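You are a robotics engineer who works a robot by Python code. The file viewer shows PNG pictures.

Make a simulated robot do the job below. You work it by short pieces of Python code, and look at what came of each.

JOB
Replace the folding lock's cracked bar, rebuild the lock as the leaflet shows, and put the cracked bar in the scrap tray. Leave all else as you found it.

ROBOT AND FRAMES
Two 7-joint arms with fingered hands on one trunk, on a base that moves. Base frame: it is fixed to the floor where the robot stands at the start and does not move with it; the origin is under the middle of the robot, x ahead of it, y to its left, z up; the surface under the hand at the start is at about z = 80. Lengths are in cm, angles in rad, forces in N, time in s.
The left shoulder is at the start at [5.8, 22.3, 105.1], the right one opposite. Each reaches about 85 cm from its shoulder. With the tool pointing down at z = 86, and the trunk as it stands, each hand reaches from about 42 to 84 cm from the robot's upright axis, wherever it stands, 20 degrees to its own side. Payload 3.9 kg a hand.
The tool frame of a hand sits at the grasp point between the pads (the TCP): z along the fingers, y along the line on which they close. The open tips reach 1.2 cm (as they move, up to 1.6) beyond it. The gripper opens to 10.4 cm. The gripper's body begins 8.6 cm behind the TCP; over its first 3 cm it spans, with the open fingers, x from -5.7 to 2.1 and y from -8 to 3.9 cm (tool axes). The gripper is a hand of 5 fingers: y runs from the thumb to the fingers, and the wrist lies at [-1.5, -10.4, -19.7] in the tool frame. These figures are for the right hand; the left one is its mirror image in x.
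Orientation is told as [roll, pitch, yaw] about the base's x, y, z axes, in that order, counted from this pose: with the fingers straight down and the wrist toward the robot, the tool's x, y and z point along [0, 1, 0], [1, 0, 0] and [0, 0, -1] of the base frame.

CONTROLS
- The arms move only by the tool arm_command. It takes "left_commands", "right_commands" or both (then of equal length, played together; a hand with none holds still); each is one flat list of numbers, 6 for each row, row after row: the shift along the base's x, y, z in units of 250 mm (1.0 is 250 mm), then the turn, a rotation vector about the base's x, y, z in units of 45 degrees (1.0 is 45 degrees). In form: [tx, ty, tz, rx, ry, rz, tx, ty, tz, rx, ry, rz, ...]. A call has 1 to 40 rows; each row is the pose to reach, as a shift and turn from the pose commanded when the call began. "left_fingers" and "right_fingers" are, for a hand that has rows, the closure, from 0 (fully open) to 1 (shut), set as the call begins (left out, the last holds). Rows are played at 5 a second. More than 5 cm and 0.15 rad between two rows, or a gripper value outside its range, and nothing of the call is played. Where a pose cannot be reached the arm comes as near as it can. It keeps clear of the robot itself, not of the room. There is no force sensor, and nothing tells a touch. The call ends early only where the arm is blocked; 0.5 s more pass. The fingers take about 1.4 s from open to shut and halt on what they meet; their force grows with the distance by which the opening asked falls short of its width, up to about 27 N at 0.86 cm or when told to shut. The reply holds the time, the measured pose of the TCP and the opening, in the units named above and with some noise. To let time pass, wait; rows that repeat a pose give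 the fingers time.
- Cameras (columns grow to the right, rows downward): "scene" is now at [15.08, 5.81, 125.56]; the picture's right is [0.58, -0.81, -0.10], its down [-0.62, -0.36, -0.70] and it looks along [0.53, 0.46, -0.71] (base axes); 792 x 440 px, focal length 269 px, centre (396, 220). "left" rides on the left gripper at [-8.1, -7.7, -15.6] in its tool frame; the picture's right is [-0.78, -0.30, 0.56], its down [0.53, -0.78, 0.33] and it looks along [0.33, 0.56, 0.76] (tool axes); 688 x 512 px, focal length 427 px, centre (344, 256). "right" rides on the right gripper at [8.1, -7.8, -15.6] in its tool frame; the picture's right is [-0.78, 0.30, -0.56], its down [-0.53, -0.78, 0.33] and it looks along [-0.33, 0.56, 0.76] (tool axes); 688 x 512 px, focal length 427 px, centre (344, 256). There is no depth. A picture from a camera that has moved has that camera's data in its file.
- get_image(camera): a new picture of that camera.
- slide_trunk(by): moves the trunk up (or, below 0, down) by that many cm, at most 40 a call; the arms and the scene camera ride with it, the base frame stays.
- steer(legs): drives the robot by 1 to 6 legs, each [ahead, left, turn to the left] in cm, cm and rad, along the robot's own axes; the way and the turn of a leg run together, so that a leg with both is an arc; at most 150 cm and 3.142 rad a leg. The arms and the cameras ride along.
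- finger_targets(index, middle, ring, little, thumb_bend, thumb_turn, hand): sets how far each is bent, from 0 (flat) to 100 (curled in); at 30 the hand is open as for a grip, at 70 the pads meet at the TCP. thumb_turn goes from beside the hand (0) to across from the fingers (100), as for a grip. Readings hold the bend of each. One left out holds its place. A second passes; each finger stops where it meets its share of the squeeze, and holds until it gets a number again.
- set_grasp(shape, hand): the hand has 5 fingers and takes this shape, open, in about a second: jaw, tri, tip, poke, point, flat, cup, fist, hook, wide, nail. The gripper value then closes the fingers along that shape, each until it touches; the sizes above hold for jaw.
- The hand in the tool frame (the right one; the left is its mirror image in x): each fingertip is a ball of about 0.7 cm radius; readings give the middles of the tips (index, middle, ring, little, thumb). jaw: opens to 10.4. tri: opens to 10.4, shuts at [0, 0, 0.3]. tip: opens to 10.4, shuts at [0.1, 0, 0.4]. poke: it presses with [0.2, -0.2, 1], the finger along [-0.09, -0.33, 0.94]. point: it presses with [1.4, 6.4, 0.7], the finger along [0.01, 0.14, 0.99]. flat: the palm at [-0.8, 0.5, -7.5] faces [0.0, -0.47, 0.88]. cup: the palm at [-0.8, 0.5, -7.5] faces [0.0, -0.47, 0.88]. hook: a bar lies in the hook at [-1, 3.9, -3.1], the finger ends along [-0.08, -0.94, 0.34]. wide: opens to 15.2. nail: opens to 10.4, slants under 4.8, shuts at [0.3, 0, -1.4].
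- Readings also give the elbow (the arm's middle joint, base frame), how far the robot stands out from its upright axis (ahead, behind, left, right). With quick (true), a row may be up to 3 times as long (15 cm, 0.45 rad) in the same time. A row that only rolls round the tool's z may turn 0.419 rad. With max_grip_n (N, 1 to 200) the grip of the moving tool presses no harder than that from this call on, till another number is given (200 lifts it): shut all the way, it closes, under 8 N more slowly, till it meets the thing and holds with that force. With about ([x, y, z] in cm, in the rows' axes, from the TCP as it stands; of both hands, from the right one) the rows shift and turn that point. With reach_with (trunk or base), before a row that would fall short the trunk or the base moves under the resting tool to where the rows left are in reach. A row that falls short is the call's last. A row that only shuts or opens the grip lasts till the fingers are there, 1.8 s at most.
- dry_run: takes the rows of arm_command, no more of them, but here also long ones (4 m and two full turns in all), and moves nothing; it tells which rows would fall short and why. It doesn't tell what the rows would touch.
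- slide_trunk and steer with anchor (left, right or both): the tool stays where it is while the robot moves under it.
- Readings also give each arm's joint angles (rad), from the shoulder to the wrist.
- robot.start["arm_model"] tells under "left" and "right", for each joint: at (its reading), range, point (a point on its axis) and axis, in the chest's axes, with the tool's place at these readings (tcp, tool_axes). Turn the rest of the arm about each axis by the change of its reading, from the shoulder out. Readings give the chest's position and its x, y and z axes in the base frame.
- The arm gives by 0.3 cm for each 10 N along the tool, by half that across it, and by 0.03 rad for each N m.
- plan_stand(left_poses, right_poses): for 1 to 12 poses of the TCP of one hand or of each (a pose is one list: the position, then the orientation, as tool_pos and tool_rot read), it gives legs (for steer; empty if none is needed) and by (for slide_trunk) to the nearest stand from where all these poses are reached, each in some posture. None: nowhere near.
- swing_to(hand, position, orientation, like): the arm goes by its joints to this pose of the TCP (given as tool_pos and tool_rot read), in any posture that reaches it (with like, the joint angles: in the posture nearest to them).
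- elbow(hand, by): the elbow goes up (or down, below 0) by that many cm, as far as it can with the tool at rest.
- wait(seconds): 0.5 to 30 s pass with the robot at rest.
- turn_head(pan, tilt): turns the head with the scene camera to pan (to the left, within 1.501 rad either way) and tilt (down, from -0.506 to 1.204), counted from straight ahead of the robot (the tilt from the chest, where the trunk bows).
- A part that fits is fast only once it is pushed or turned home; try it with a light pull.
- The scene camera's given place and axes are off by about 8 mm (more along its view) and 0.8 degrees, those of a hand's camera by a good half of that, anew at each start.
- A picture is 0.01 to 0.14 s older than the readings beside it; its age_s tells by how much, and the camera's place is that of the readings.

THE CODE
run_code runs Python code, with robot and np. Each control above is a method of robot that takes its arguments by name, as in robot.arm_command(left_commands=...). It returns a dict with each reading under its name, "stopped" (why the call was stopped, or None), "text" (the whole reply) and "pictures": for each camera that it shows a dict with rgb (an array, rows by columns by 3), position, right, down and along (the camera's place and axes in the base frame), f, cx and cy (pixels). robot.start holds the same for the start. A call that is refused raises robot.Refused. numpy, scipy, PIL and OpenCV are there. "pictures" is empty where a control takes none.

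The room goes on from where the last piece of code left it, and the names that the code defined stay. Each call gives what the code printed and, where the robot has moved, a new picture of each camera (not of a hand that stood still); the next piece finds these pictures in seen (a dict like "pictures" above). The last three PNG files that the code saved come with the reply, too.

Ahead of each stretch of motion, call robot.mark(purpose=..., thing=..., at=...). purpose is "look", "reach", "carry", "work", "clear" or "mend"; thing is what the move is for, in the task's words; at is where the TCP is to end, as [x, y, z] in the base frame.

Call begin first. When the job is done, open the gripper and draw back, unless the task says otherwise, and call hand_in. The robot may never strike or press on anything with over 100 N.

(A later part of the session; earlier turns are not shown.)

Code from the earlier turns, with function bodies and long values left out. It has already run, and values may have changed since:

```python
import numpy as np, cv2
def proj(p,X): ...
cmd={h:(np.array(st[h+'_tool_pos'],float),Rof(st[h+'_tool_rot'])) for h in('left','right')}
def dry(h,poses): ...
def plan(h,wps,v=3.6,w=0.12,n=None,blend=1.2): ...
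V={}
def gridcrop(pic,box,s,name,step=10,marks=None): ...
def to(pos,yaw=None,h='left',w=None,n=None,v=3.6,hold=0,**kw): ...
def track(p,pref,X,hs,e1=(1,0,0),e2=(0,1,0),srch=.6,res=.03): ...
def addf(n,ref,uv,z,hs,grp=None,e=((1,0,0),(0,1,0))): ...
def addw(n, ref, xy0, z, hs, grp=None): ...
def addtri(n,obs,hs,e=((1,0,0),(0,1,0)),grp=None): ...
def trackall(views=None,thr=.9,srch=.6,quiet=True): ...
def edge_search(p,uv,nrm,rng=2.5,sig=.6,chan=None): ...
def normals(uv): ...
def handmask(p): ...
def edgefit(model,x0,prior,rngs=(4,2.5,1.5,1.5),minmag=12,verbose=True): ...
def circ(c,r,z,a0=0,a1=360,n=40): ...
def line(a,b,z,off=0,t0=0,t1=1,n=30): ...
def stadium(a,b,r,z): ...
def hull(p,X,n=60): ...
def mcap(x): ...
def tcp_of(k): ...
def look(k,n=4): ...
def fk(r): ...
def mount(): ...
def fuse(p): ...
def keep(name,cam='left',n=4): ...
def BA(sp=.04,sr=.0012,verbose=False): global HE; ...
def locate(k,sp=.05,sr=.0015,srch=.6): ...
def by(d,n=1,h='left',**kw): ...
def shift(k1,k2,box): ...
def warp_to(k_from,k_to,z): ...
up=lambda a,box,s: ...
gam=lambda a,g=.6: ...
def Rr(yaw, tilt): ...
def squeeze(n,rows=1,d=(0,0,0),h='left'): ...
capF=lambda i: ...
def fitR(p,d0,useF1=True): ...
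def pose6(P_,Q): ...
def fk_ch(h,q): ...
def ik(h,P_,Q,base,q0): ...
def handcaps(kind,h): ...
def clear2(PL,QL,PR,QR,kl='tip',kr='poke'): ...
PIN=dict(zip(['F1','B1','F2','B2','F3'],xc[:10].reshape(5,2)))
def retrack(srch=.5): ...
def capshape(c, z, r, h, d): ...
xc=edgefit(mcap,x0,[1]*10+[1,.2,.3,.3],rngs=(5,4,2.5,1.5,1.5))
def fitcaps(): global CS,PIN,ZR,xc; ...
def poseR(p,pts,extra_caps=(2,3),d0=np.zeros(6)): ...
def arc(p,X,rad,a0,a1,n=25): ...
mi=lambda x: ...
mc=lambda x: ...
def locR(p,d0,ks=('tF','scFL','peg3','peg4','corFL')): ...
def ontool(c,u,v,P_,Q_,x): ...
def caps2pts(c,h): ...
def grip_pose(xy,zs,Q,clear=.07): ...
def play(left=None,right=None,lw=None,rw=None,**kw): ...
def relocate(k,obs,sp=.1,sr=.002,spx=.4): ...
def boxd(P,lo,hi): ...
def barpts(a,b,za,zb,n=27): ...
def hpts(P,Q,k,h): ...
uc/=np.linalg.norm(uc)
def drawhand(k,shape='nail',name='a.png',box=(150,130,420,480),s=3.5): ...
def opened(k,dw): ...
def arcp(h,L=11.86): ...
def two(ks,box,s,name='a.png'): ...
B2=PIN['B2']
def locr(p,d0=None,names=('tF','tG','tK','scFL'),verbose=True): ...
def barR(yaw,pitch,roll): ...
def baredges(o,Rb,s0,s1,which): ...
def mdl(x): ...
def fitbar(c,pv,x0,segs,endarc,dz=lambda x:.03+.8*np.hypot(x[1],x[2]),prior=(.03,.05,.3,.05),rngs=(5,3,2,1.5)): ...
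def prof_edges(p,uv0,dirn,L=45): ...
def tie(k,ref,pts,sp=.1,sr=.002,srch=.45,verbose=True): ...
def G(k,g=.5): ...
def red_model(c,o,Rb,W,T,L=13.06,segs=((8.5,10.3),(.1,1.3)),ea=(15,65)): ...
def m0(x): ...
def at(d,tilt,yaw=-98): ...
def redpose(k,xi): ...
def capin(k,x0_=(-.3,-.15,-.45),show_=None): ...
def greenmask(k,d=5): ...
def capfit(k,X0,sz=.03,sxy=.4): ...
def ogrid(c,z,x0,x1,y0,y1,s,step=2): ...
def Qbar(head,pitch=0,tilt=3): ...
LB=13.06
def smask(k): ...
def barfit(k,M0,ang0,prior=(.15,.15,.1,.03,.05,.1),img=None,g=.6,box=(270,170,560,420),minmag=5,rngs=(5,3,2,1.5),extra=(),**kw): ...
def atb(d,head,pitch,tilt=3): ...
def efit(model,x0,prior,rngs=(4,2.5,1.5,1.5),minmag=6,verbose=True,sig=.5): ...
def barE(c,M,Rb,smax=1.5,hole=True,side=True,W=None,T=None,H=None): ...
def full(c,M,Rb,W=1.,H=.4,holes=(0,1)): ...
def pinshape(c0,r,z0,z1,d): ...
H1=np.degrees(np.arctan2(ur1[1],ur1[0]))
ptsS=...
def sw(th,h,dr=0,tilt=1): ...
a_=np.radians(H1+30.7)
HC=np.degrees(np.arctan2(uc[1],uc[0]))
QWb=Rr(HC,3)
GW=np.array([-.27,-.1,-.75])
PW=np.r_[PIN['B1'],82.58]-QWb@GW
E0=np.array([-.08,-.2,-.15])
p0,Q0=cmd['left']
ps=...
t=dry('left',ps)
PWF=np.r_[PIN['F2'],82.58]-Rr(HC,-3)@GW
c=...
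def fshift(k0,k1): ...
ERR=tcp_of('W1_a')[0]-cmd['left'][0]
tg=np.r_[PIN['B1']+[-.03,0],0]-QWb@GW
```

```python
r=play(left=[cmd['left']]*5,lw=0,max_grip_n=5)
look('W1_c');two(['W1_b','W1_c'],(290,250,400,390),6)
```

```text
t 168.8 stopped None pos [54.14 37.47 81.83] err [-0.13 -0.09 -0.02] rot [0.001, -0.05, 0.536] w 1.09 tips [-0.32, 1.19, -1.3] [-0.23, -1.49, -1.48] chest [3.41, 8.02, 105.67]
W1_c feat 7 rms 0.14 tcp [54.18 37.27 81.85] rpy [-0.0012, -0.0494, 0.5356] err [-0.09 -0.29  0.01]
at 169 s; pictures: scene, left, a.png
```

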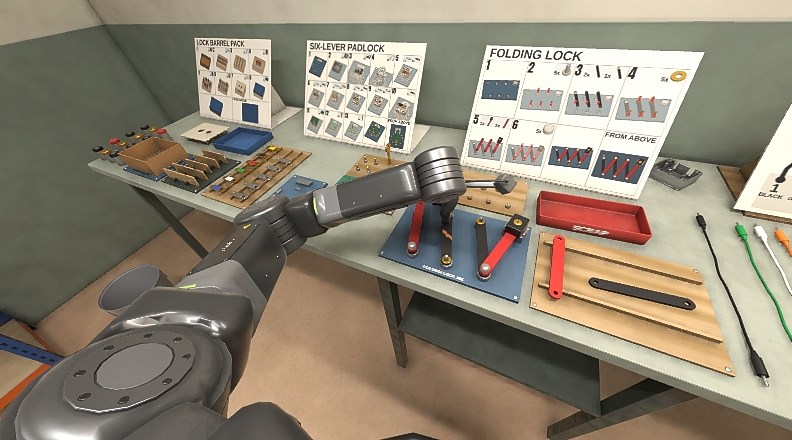

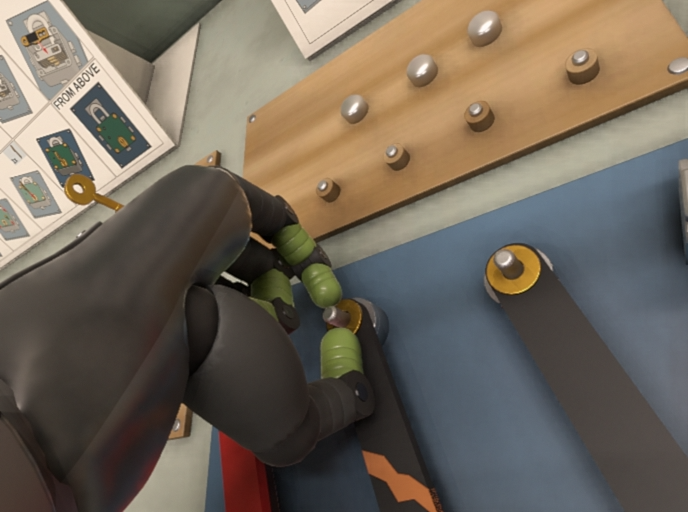

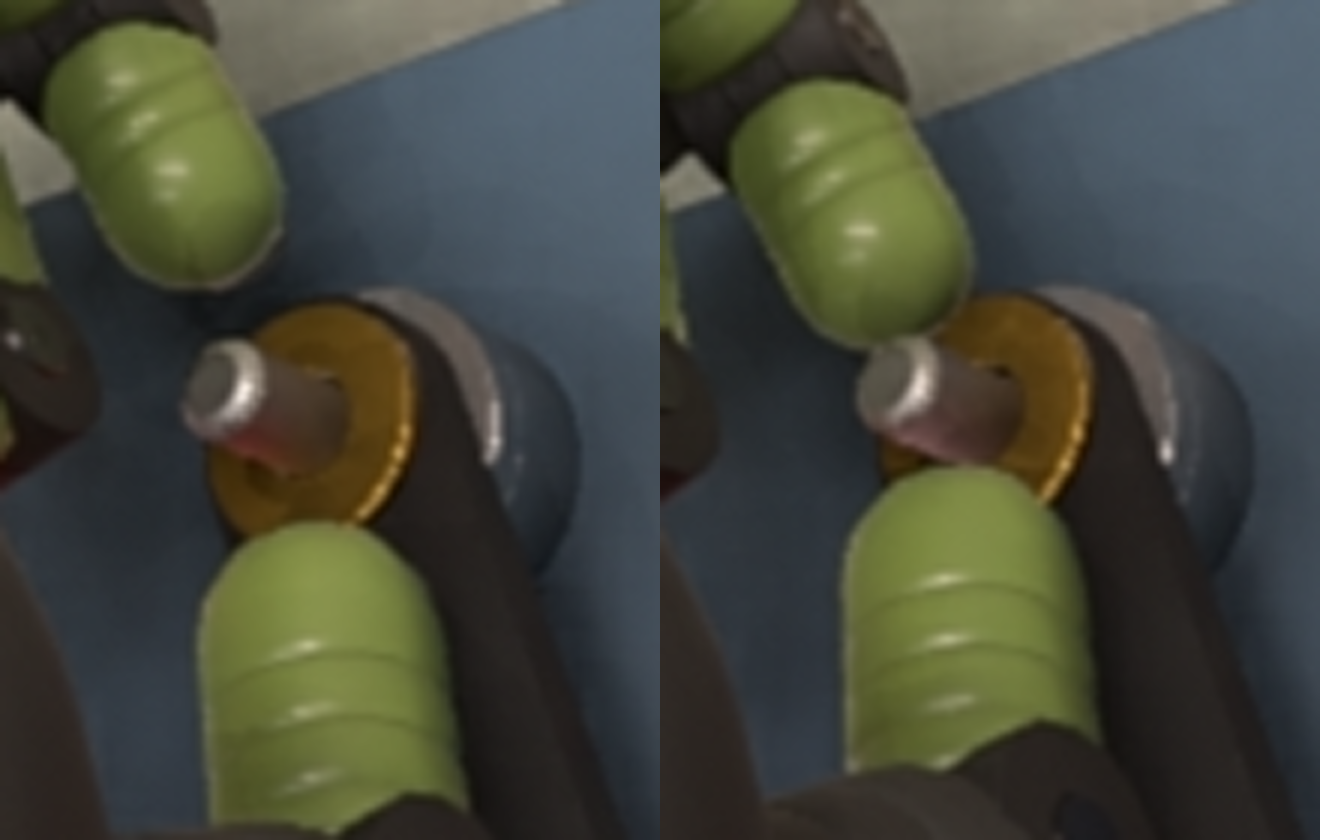

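```python
WP1=np.array([67.0,46.8]);robot.mark(purpose='carry',thing='brass washer of the back left joint',at=[67.0,47.0,79.8])
r=play(left=[(cmd['left'][0]+[0,0,h],QWb) for h in(.3,.65)])
look('W1_d');two(['W1_c','W1_d'],(290,250,400,390),6)
```

```text
t 169.7 stopped None pos [54.22 37.51 82.32] err [-0.05 -0.05 -0.18] rot [0.003, -0.052, 0.535] w 0.95 tips [-0.32, 1.19, -1.3] [-0.23, -1.49, -1.48] chest [3.47, 8.04, 105.66]
W1_d feat 6 rms 0.12 tcp [54.23 37.28 82.29] rpy [0.0003, -0.0486, 0.5353] err [-0.03 -0.28 -0.2 ]
at 170 s; pictures: scene, left, a.png
```

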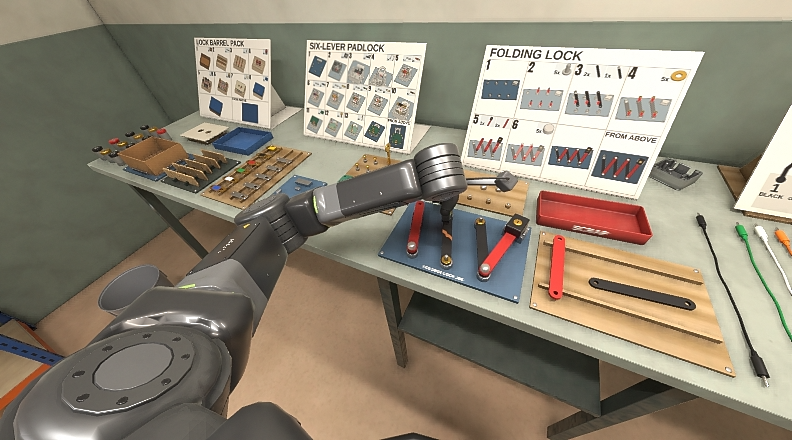

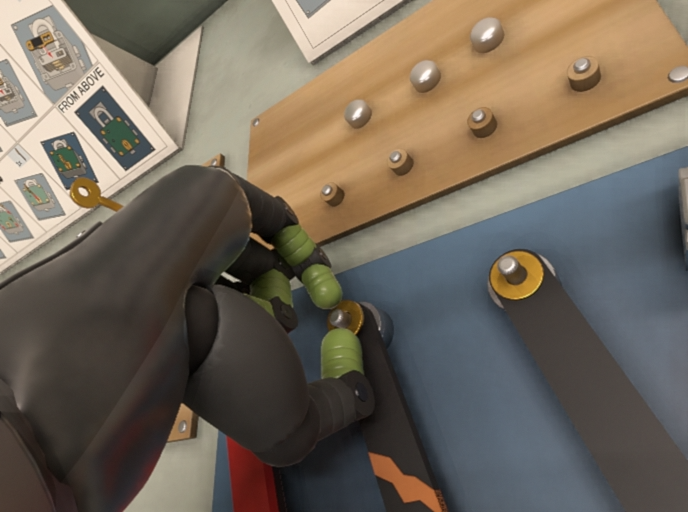

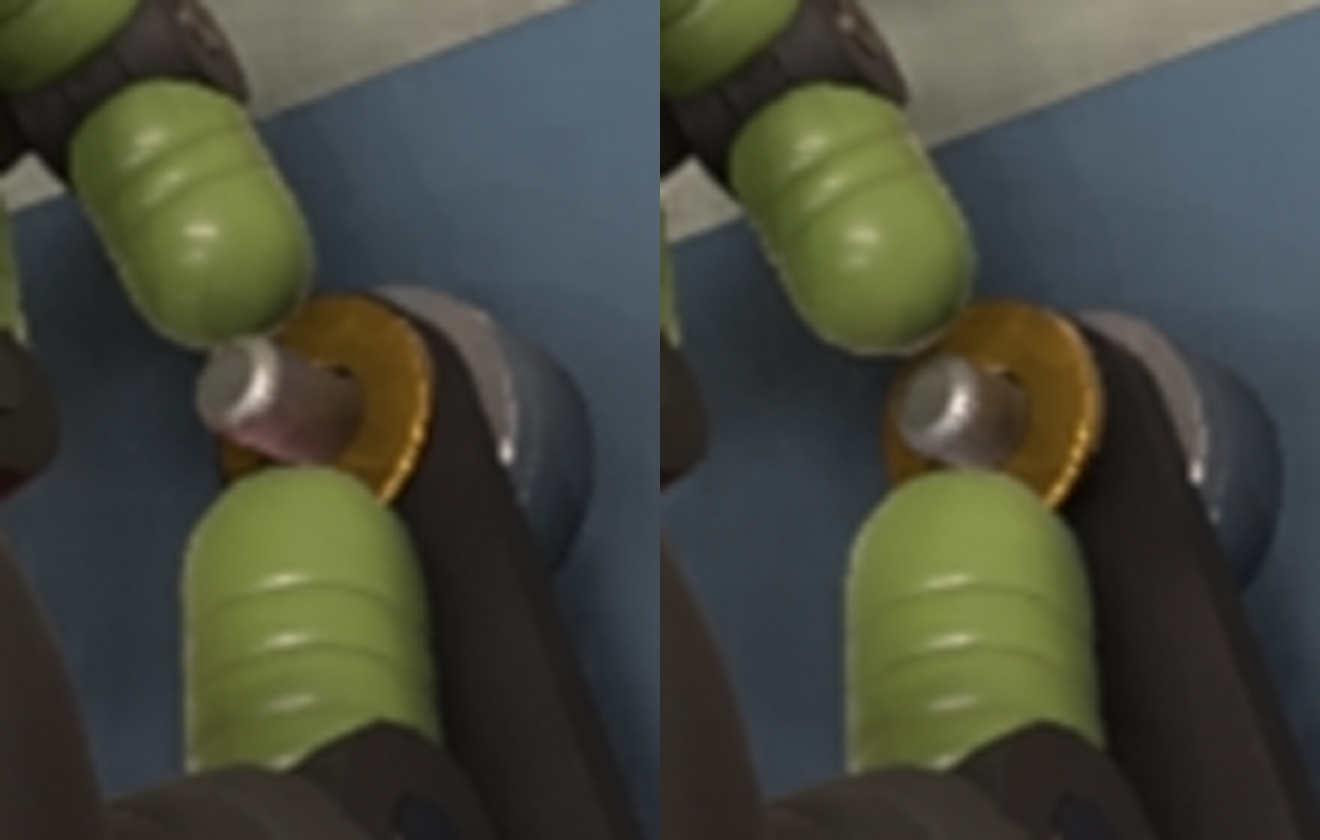

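```python
p0=cmd['left'][0];E0=np.array([-.05,-.35,-.2]);QWp=Rr(HC,2)
Pp=np.r_[WP1,0]-QWp@GW;Pp[2]=79.85
ps=[(p0+[0,0,.5],QWb),(p0+[0,0,1.2],QWb)];sv=cmd['left'];cmd['left']=ps[-1]
ps+=plan('left',[(p0+[1.5,1.2,1.8],QWb),(Pp-E0+[-2,-1.6,3.3],QWp),(Pp-E0+[0,0,2.2],QWp),(Pp-E0+[0,0,.6],QWp)],blend=.6,v=3.4);cmd['left']=sv
print([np.round(p,1).tolist() for p,_ in ps])
r=play(left=ps,max_grip_n=4)
look('W1_e');two(['W1_d','W1_e'],(290,250,400,390),6)
```

```text
[[54.3, 37.6, 83.0], [54.3, 37.6, 83.7], [54.7, 37.9, 83.9], [56.2, 39.1, 84.2], [58.8, 41.1, 84.0], [61.3, 43.0, 83.7], [63.9, 45.0, 83.5], [66.3, 46.9, 82.6], [67.0, 47.4, 81.3], [67.0, 47.4, 80.6]]
t 172.3 stopped None pos [66.95 47.18 80.56] err [-0.07 -0.27 -0.09] rot [0.007, -0.032, 0.535] w 0.91 tips [-0.36, 1.14, -1.17] [-0.23, -1.49, -1.48] chest [3.5, 8.09, 105.75]
W1_e feat 1 rms 0.07 tcp [67.13 46.98 80.59] rpy [0.0051, -0.0309, 0.5341] err [ 0.12 -0.46 -0.06]
at 172 s; pictures: scene, left, a.png
```

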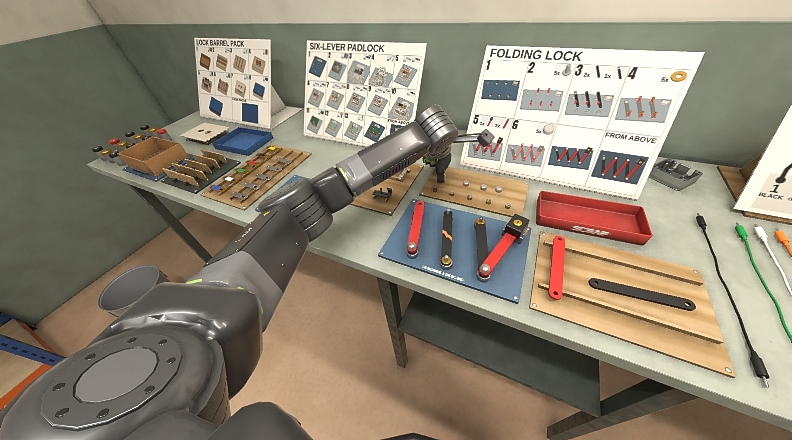

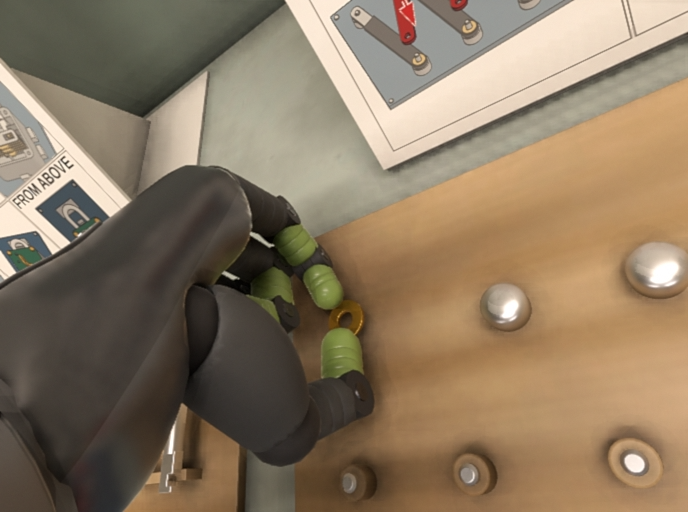

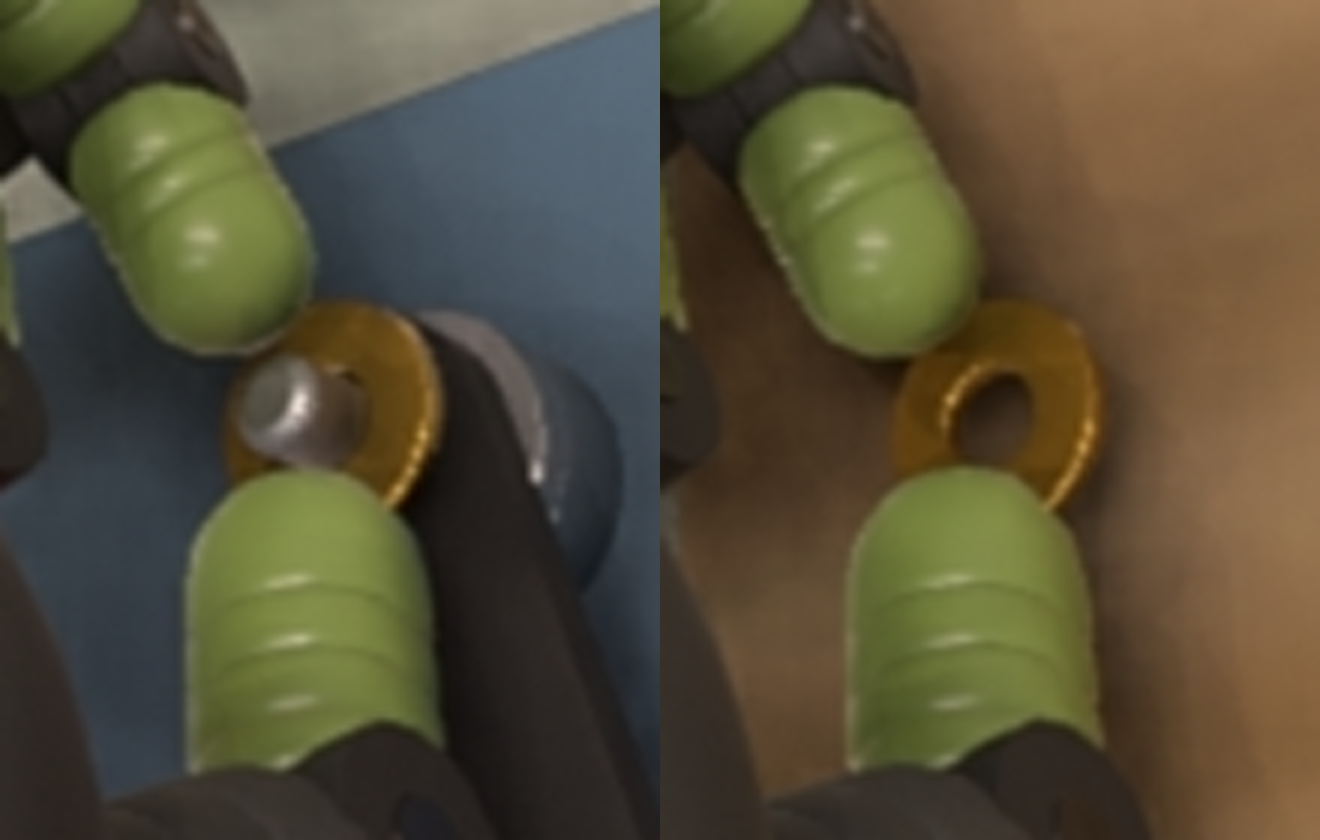

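```python
r=by([0,0,-.75],n=3)
robot.mark(purpose='clear',thing='brass washer of the back left joint',at=[float(x) for x in cmd['left'][0]+[0,0,3]])
r=play(left=[cmd['left']]*2,lw=2.2)
look('W1_f');two(['W1_e','W1_f'],(290,250,400,390),6,'b.png')
QWf=Rr(HC,-3.5);PW=np.r_[PIN['F2'],82.58]-QWf@GW;E0=np.array([-.05,-.25,-.12]);p0=cmd['left'][0]
robot.mark(purpose='reach',thing='brass washer of the front middle joint',at=[float(x) for x in PW])
ps=plan('left',[(p0+[0,0,2.8],QWp),(p0+[-5,-3.5,5.3],Rr(HC,1)),(PW-E0+[3,2,3.2],QWf),(PW-E0+[0,0,2.5],QWf),(PW-E0+[0,0,1.0],QWf)],blend=.6,v=3.9)
print([np.round(p,1).tolist() for p,_ in ps])
r=play(left=ps)
look('W2_a')
c=G('W2_a',.7);mk=[(proj(c,stadium(PIN['F2'],PIN['B1'],1,82.51)),(0,255,255)),(proj(c,circ(PIN['F2'],.9,82.64)),(255,0,255)),(proj(c,circ(PIN['F2'],1.2,80.78)),(255,255,0)),(proj(c,circ(PIN['F2'],.2,83.65)),(0,255,0))]
gridcrop(c,(280,240,420,400),6,'a.png',step=20,marks=mk);
```

```text
t 173.2 stopped None pos [66.97 47.32 80.08] err [-0.05 -0.13  0.18] rot [0.005, -0.034, 0.536] w 0.98 tips [-0.4, 1.26, -1.26] [-0.23, -1.49, -1.48] chest [3.47, 8.08, 105.75]
t 175.0 stopped None pos [67.   47.36 79.75] err [-0.02 -0.09 -0.15] rot [0.007, -0.03, 0.534] w 2.24 tips [-0.27, 1.67, -1.49] [-0.22, -1.84, -1.56] chest [3.47, 8.07, 105.74]
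W1_f feat 1 rms 0.07 tcp [67.22 47.08 79.8 ] rpy [0.0056, -0.0296, 0.5338] err [ 0.2  -0.36 -0.1 ]
[[67.0, 47.4, 80.7], [66.7, 47.2, 82.8], [63.7, 45.1, 84.3], [60.6, 43.0, 85.2], [57.4, 40.7, 85.2], [54.2, 38.4, 85.2], [50.9, 36.1, 85.2], [47.7, 33.8, 85.2], [44.5, 31.6, 84.8], [43.2, 30.7, 83.7], [43.1, 30.7, 82.9]]
t 177.7 stopped None pos [43.17 30.59 82.81] err [ 0.05 -0.07 -0.14] rot [0.0, 0.064, 0.541] w 2.21 tips [-0.18, 1.87, -1.29] [-0.13, -1.92, -1.5] chest [3.46, 8.07, 105.72]
W2_a feat 5 rms 0.09 tcp [43.09 30.42 82.83] rpy [-0.0006, 0.0645, 0.5405] err [-0.03 -0.25 -0.11]
at 178 s; pictures: scene, left, b.png, a.png
```

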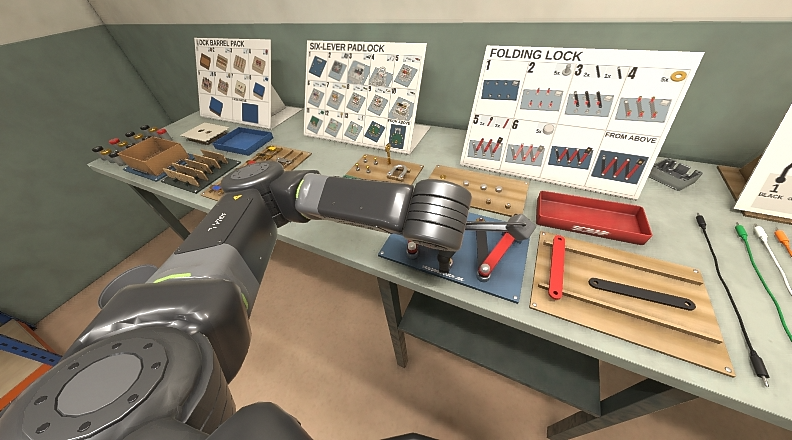

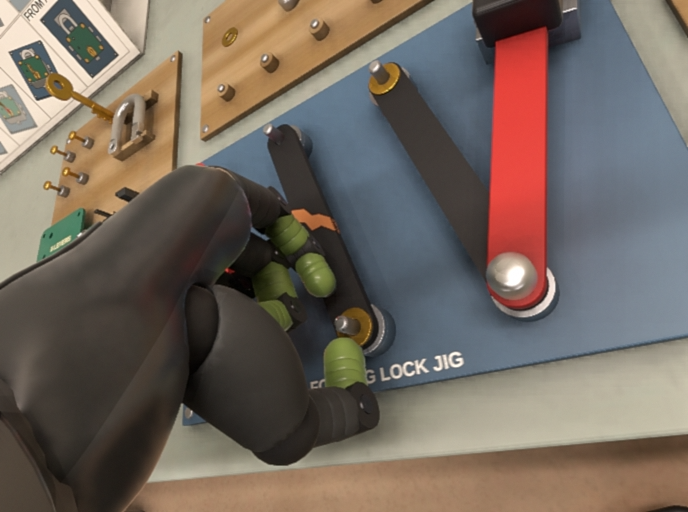

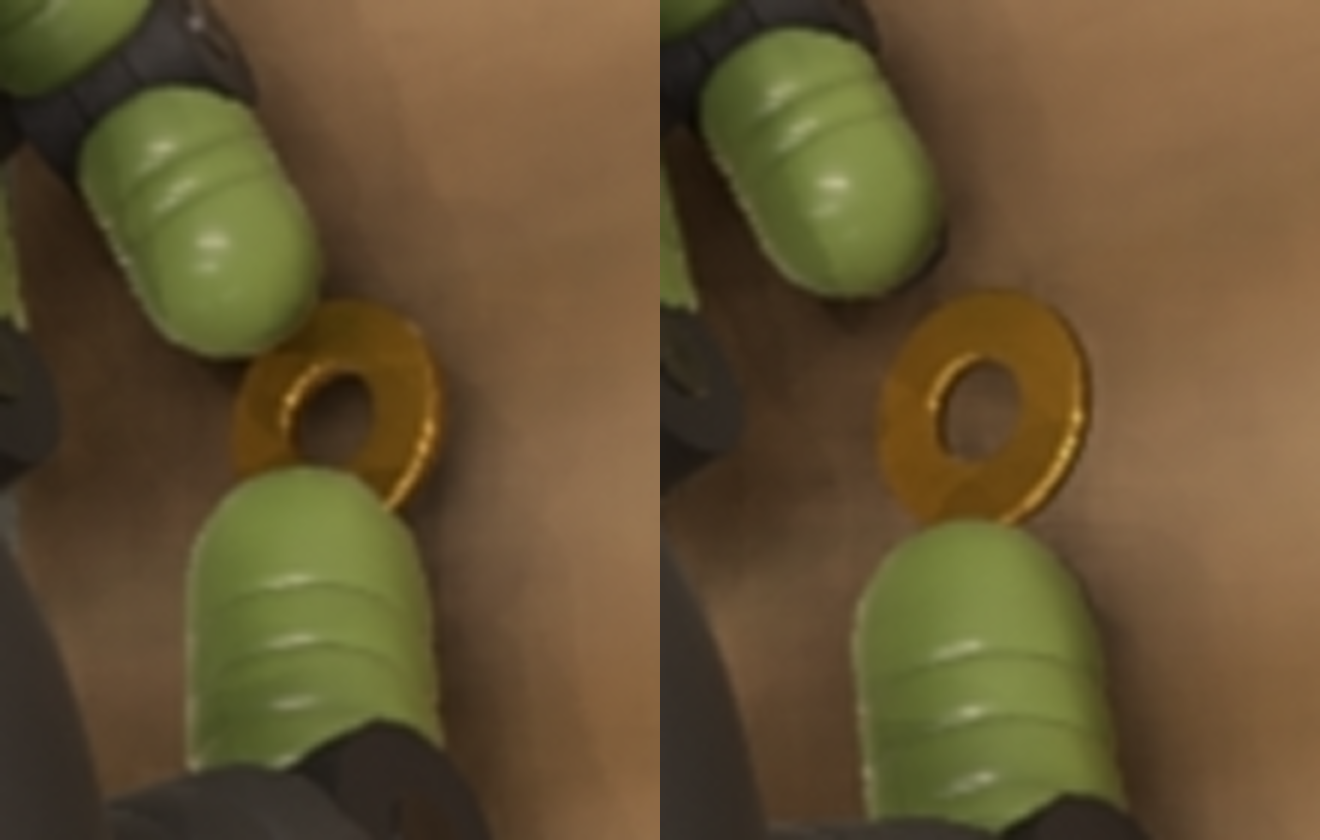

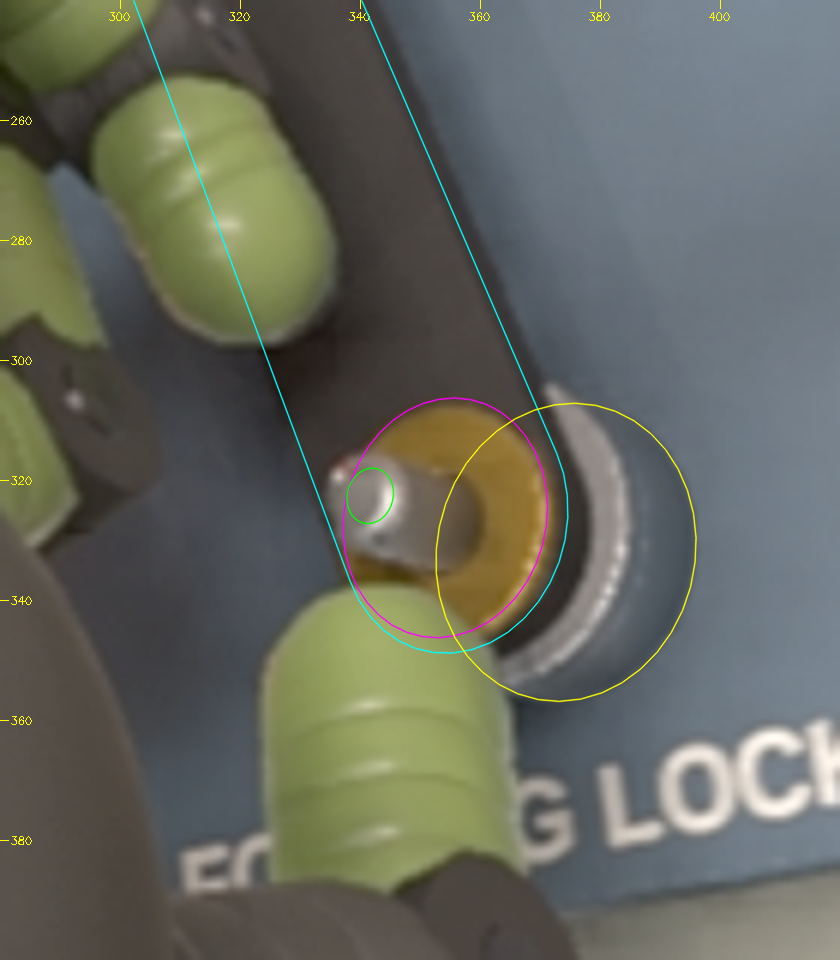

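```python
ERR=tcp_of('W2_a')[0]-cmd['left'][0]
GW=np.array([-.29,-.07,-.75])
tg=np.r_[PIN['F2']+[-.03,0],0]-QWf@GW;tg[2]=81.86
r=to(tg-ERR,n=3)
look('W2_b');fshift('W2_a','W2_b')
r=play(left=[cmd['left']]*5,lw=0,max_grip_n=5)
look('W2_c');two(['W2_b','W2_c'],(290,250,400,390),6)
```

```text
t 178.6 stopped None pos [43.19 30.56 81.86] err [ 0.16 -0.11 -0.11] rot [-0.003, 0.064, 0.54] w 2.23 tips [-0.23, 1.78, -1.37] [-0.13, -1.92, -1.5] chest [3.26, 8.08, 105.72]
W2_b feat 3 rms 0.09 tcp [43.03 30.42 81.9 ] rpy [-0.0033, 0.0632, 0.5401] err [-0.01 -0.24 -0.08]
index shift [-0.4   0.    0.99] thumb shift [-0.4   0.    0.96]
t 180.8 stopped None pos [43.15 30.54 81.97] err [ 0.12 -0.13 -0.  ] rot [-0.001, 0.064, 0.541] w 0.82 tips [-0.23, 1.02, -1.45] [-0.34, -1.33, -1.5] chest [3.31, 8.09, 105.71]
W2_c feat 3 rms 0.07 tcp [43.12 30.47 81.9 ] rpy [-0.002, 0.0634, 0.5418] err [ 0.09 -0.19 -0.07]
at 181 s; pictures: scene, left, a.png
```

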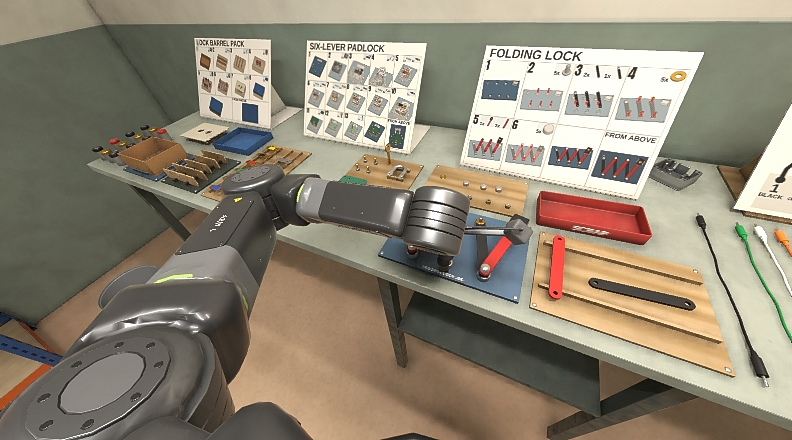

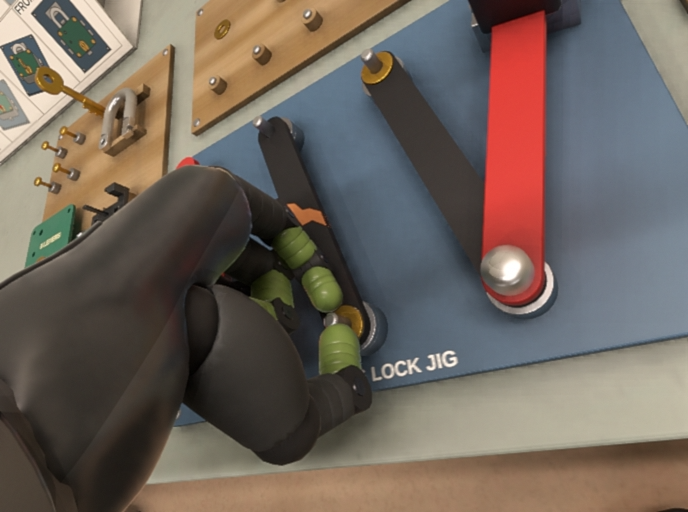

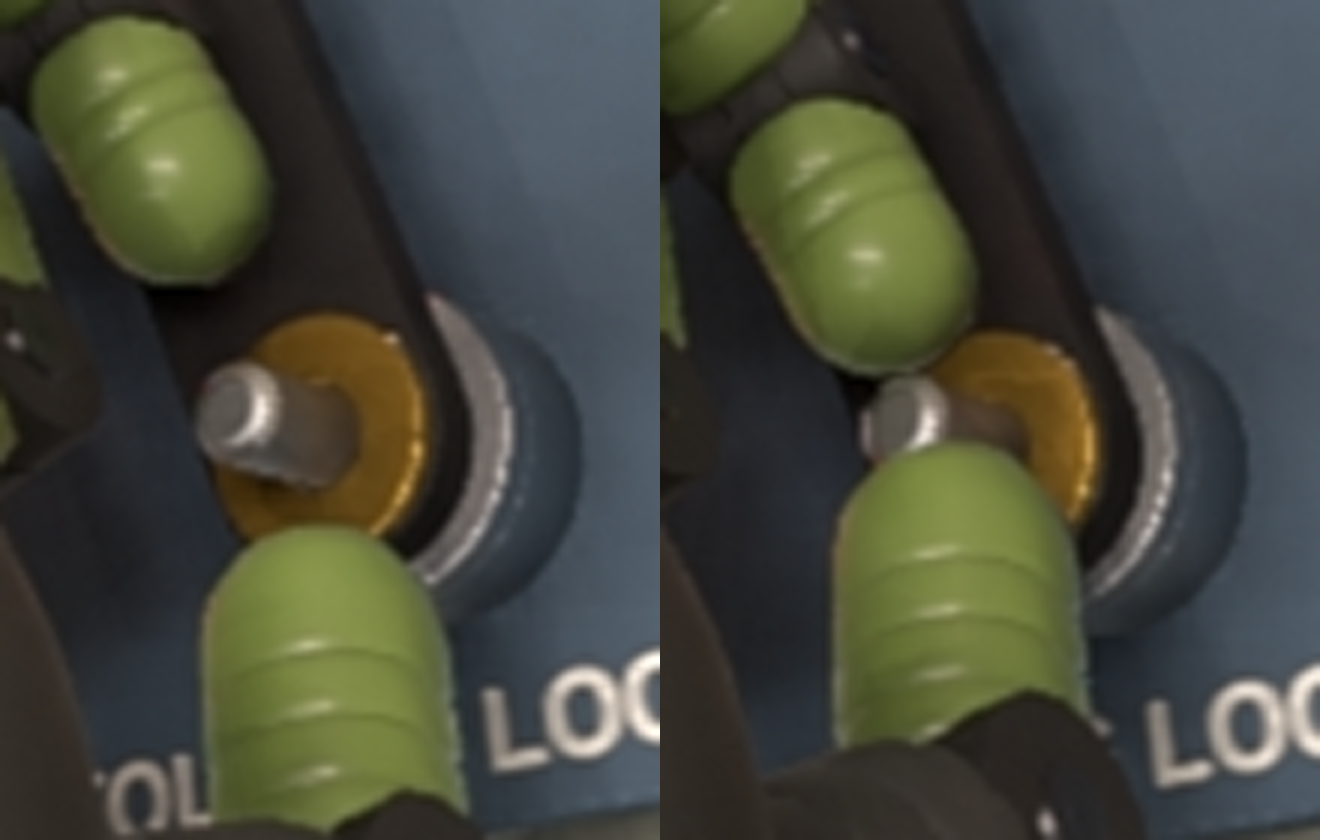

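```python
p0,Q0=cmd['left'];Wc=p0+Q0@GW;QWf=Rr(HC,-1.2);p=Wc-QWf@GW+[-.04,-.04,-.09]
r=play(left=[(p0,Q0),(p,QWf),(p,QWf)],lw=2.2)
look('W2_d');fshift('W2_a','W2_d')
r=play(left=[cmd['left']]*5,lw=0,max_grip_n=5)
look('W2_e');two(['W2_d','W2_e'],(290,250,400,390),6)
```

```text
t 182.7 stopped None pos [42.95 30.54 81.91] err [-0.07 -0.1   0.02] rot [-0.005, 0.024, 0.537] w 2.48 tips [-0.26, 2.05, -1.39] [-0.24, -1.92, -1.53] chest [3.28, 8.09, 105.72]
W2_d feat 5 rms 0.08 tcp [42.99 30.4  81.88] rpy [-0.0056, 0.025, 0.5378] err [-0.03 -0.25 -0.01]
index shift [-1.8  -3.2   0.99] thumb shift [-0.2   0.2   0.96]
t 184.5 stopped None pos [42.9  30.55 81.86] err [-0.12 -0.09 -0.03] rot [-0.004, 0.027, 0.537] w 1.23 tips [-0.4, 1.28, -1.42] [-0.29, -1.58, -1.56] chest [3.27, 8.1, 105.72]
W2_e feat 5 rms 0.13 tcp [42.96 30.42 81.81] rpy [-0.0046, 0.0268, 0.5384] err [-0.07 -0.22 -0.07]
at 185 s; pictures: scene, left, a.png
```

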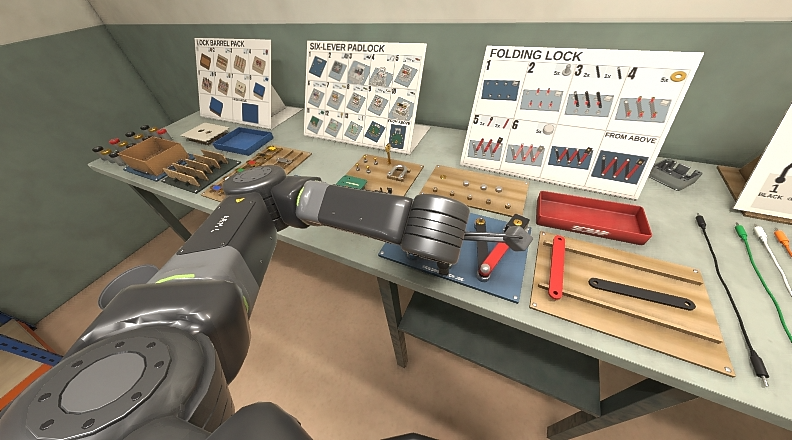

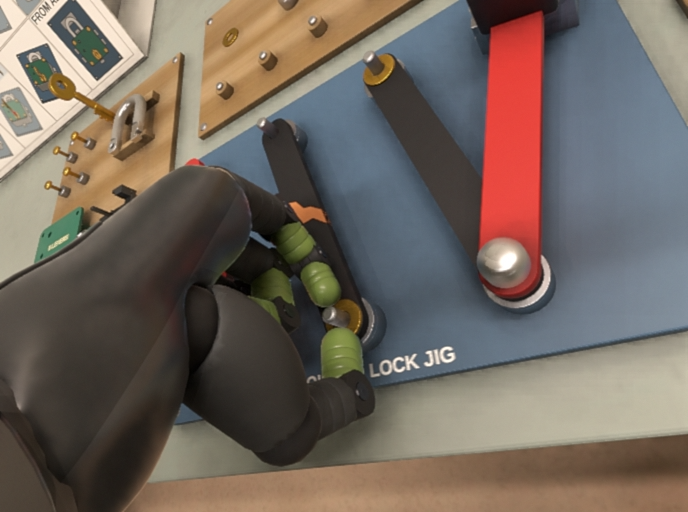

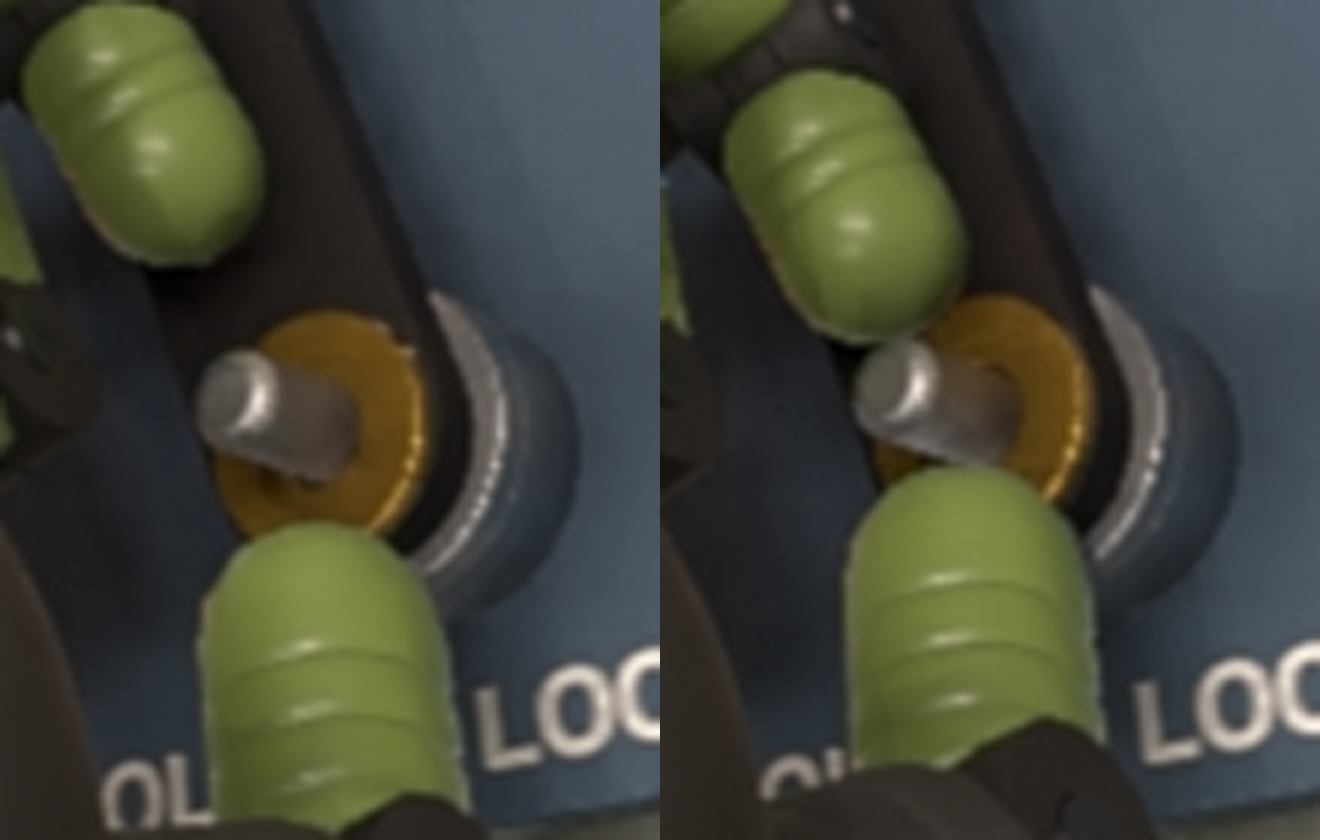

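```python
WP2=np.array([68.0,43.4]);robot.mark(purpose='carry',thing='brass washer of the front middle joint',at=[68.0,43.6,79.9])
r=play(left=[(cmd['left'][0]+[0,0,h],QWf) for h in(.25,.55)])
look('W2_f');two(['W2_e','W2_f'],(290,250,400,390),6)
```

```text
t 185.5 stopped None pos [42.98 30.66 82.21] err [-0.04  0.02 -0.23] rot [0.0, 0.022, 0.538] w 1.17 tips [-0.24, 1.31, -1.34] [-0.32, -1.37, -1.44] chest [3.3, 8.09, 105.71]
W2_f feat 4 rms 0.13 tcp [42.92 30.49 82.09] rpy [-0.0014, 0.0242, 0.5379] err [-0.1  -0.15 -0.34]
at 186 s; pictures: scene, left, a.png
```

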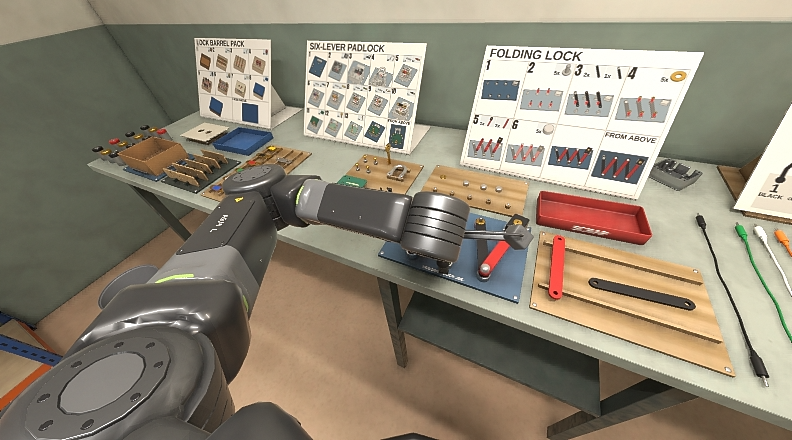

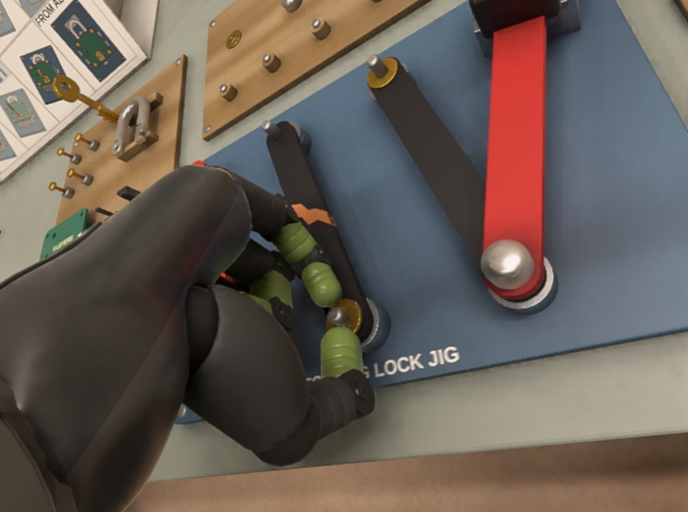

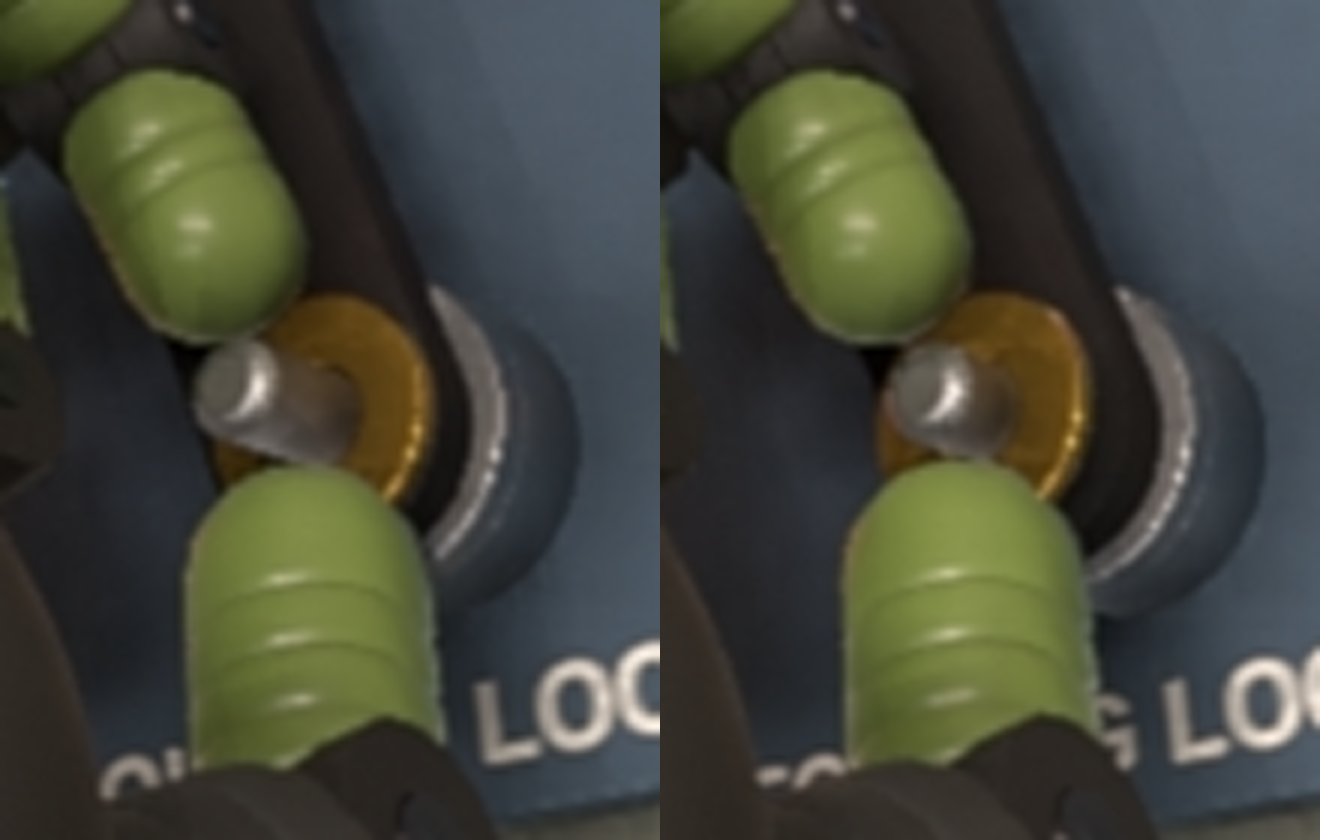

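```python
p0=cmd['left'][0];E0=np.array([.15,-.42,-.1]);QWp=Rr(HC,1)
Pp=np.r_[WP2,0]-QWp@GW;Pp[2]=79.9
ps=[(p0+[0,0,.5],QWf),(p0+[0,0,1.3],QWf)];sv=cmd['left'];cmd['left']=ps[-1]
ps+=plan('left',[(p0+[2,1.1,2.5],QWf),(Pp-E0+[-5,-2.7,4.6],QWp),(Pp-E0+[0,0,2.4],QWp),(Pp-E0+[0,0,.6],QWp)],blend=.6,v=3.8);cmd['left']=sv
print([np.round(p,1).tolist() for p,_ in ps])
r=play(left=ps,max_grip_n=4)
look('W2_g');two(['W2_f','W2_g'],(290,250,400,390),6)
```

```text
[[43.0, 30.6, 82.9], [43.0, 30.6, 83.7], [43.6, 30.9, 84.1], [45.3, 31.9, 84.9], [48.4, 33.6, 84.9], [51.5, 35.3, 84.8], [54.7, 37.0, 84.8], [57.8, 38.7, 84.7], [60.9, 40.4, 84.6], [64.0, 42.1, 84.1], [66.9, 43.6, 82.8], [67.8, 44.1, 81.3], [67.8, 44.1, 80.6]]
t 189.4 stopped None pos [68.04 44.05 80.62] err [ 0.27 -0.06  0.02] rot [0.002, -0.013, 0.535] w 1.11 tips [-0.3, 1.22, -1.36] [-0.31, -1.53, -1.43] chest [3.36, 8.14, 105.69]
W2_g feat 1 rms 0.06 tcp [68.04 43.78 80.49] rpy [0.0019, -0.0128, 0.5349] err [ 0.27 -0.33 -0.11]
at 189 s; pictures: scene, left, a.png
```

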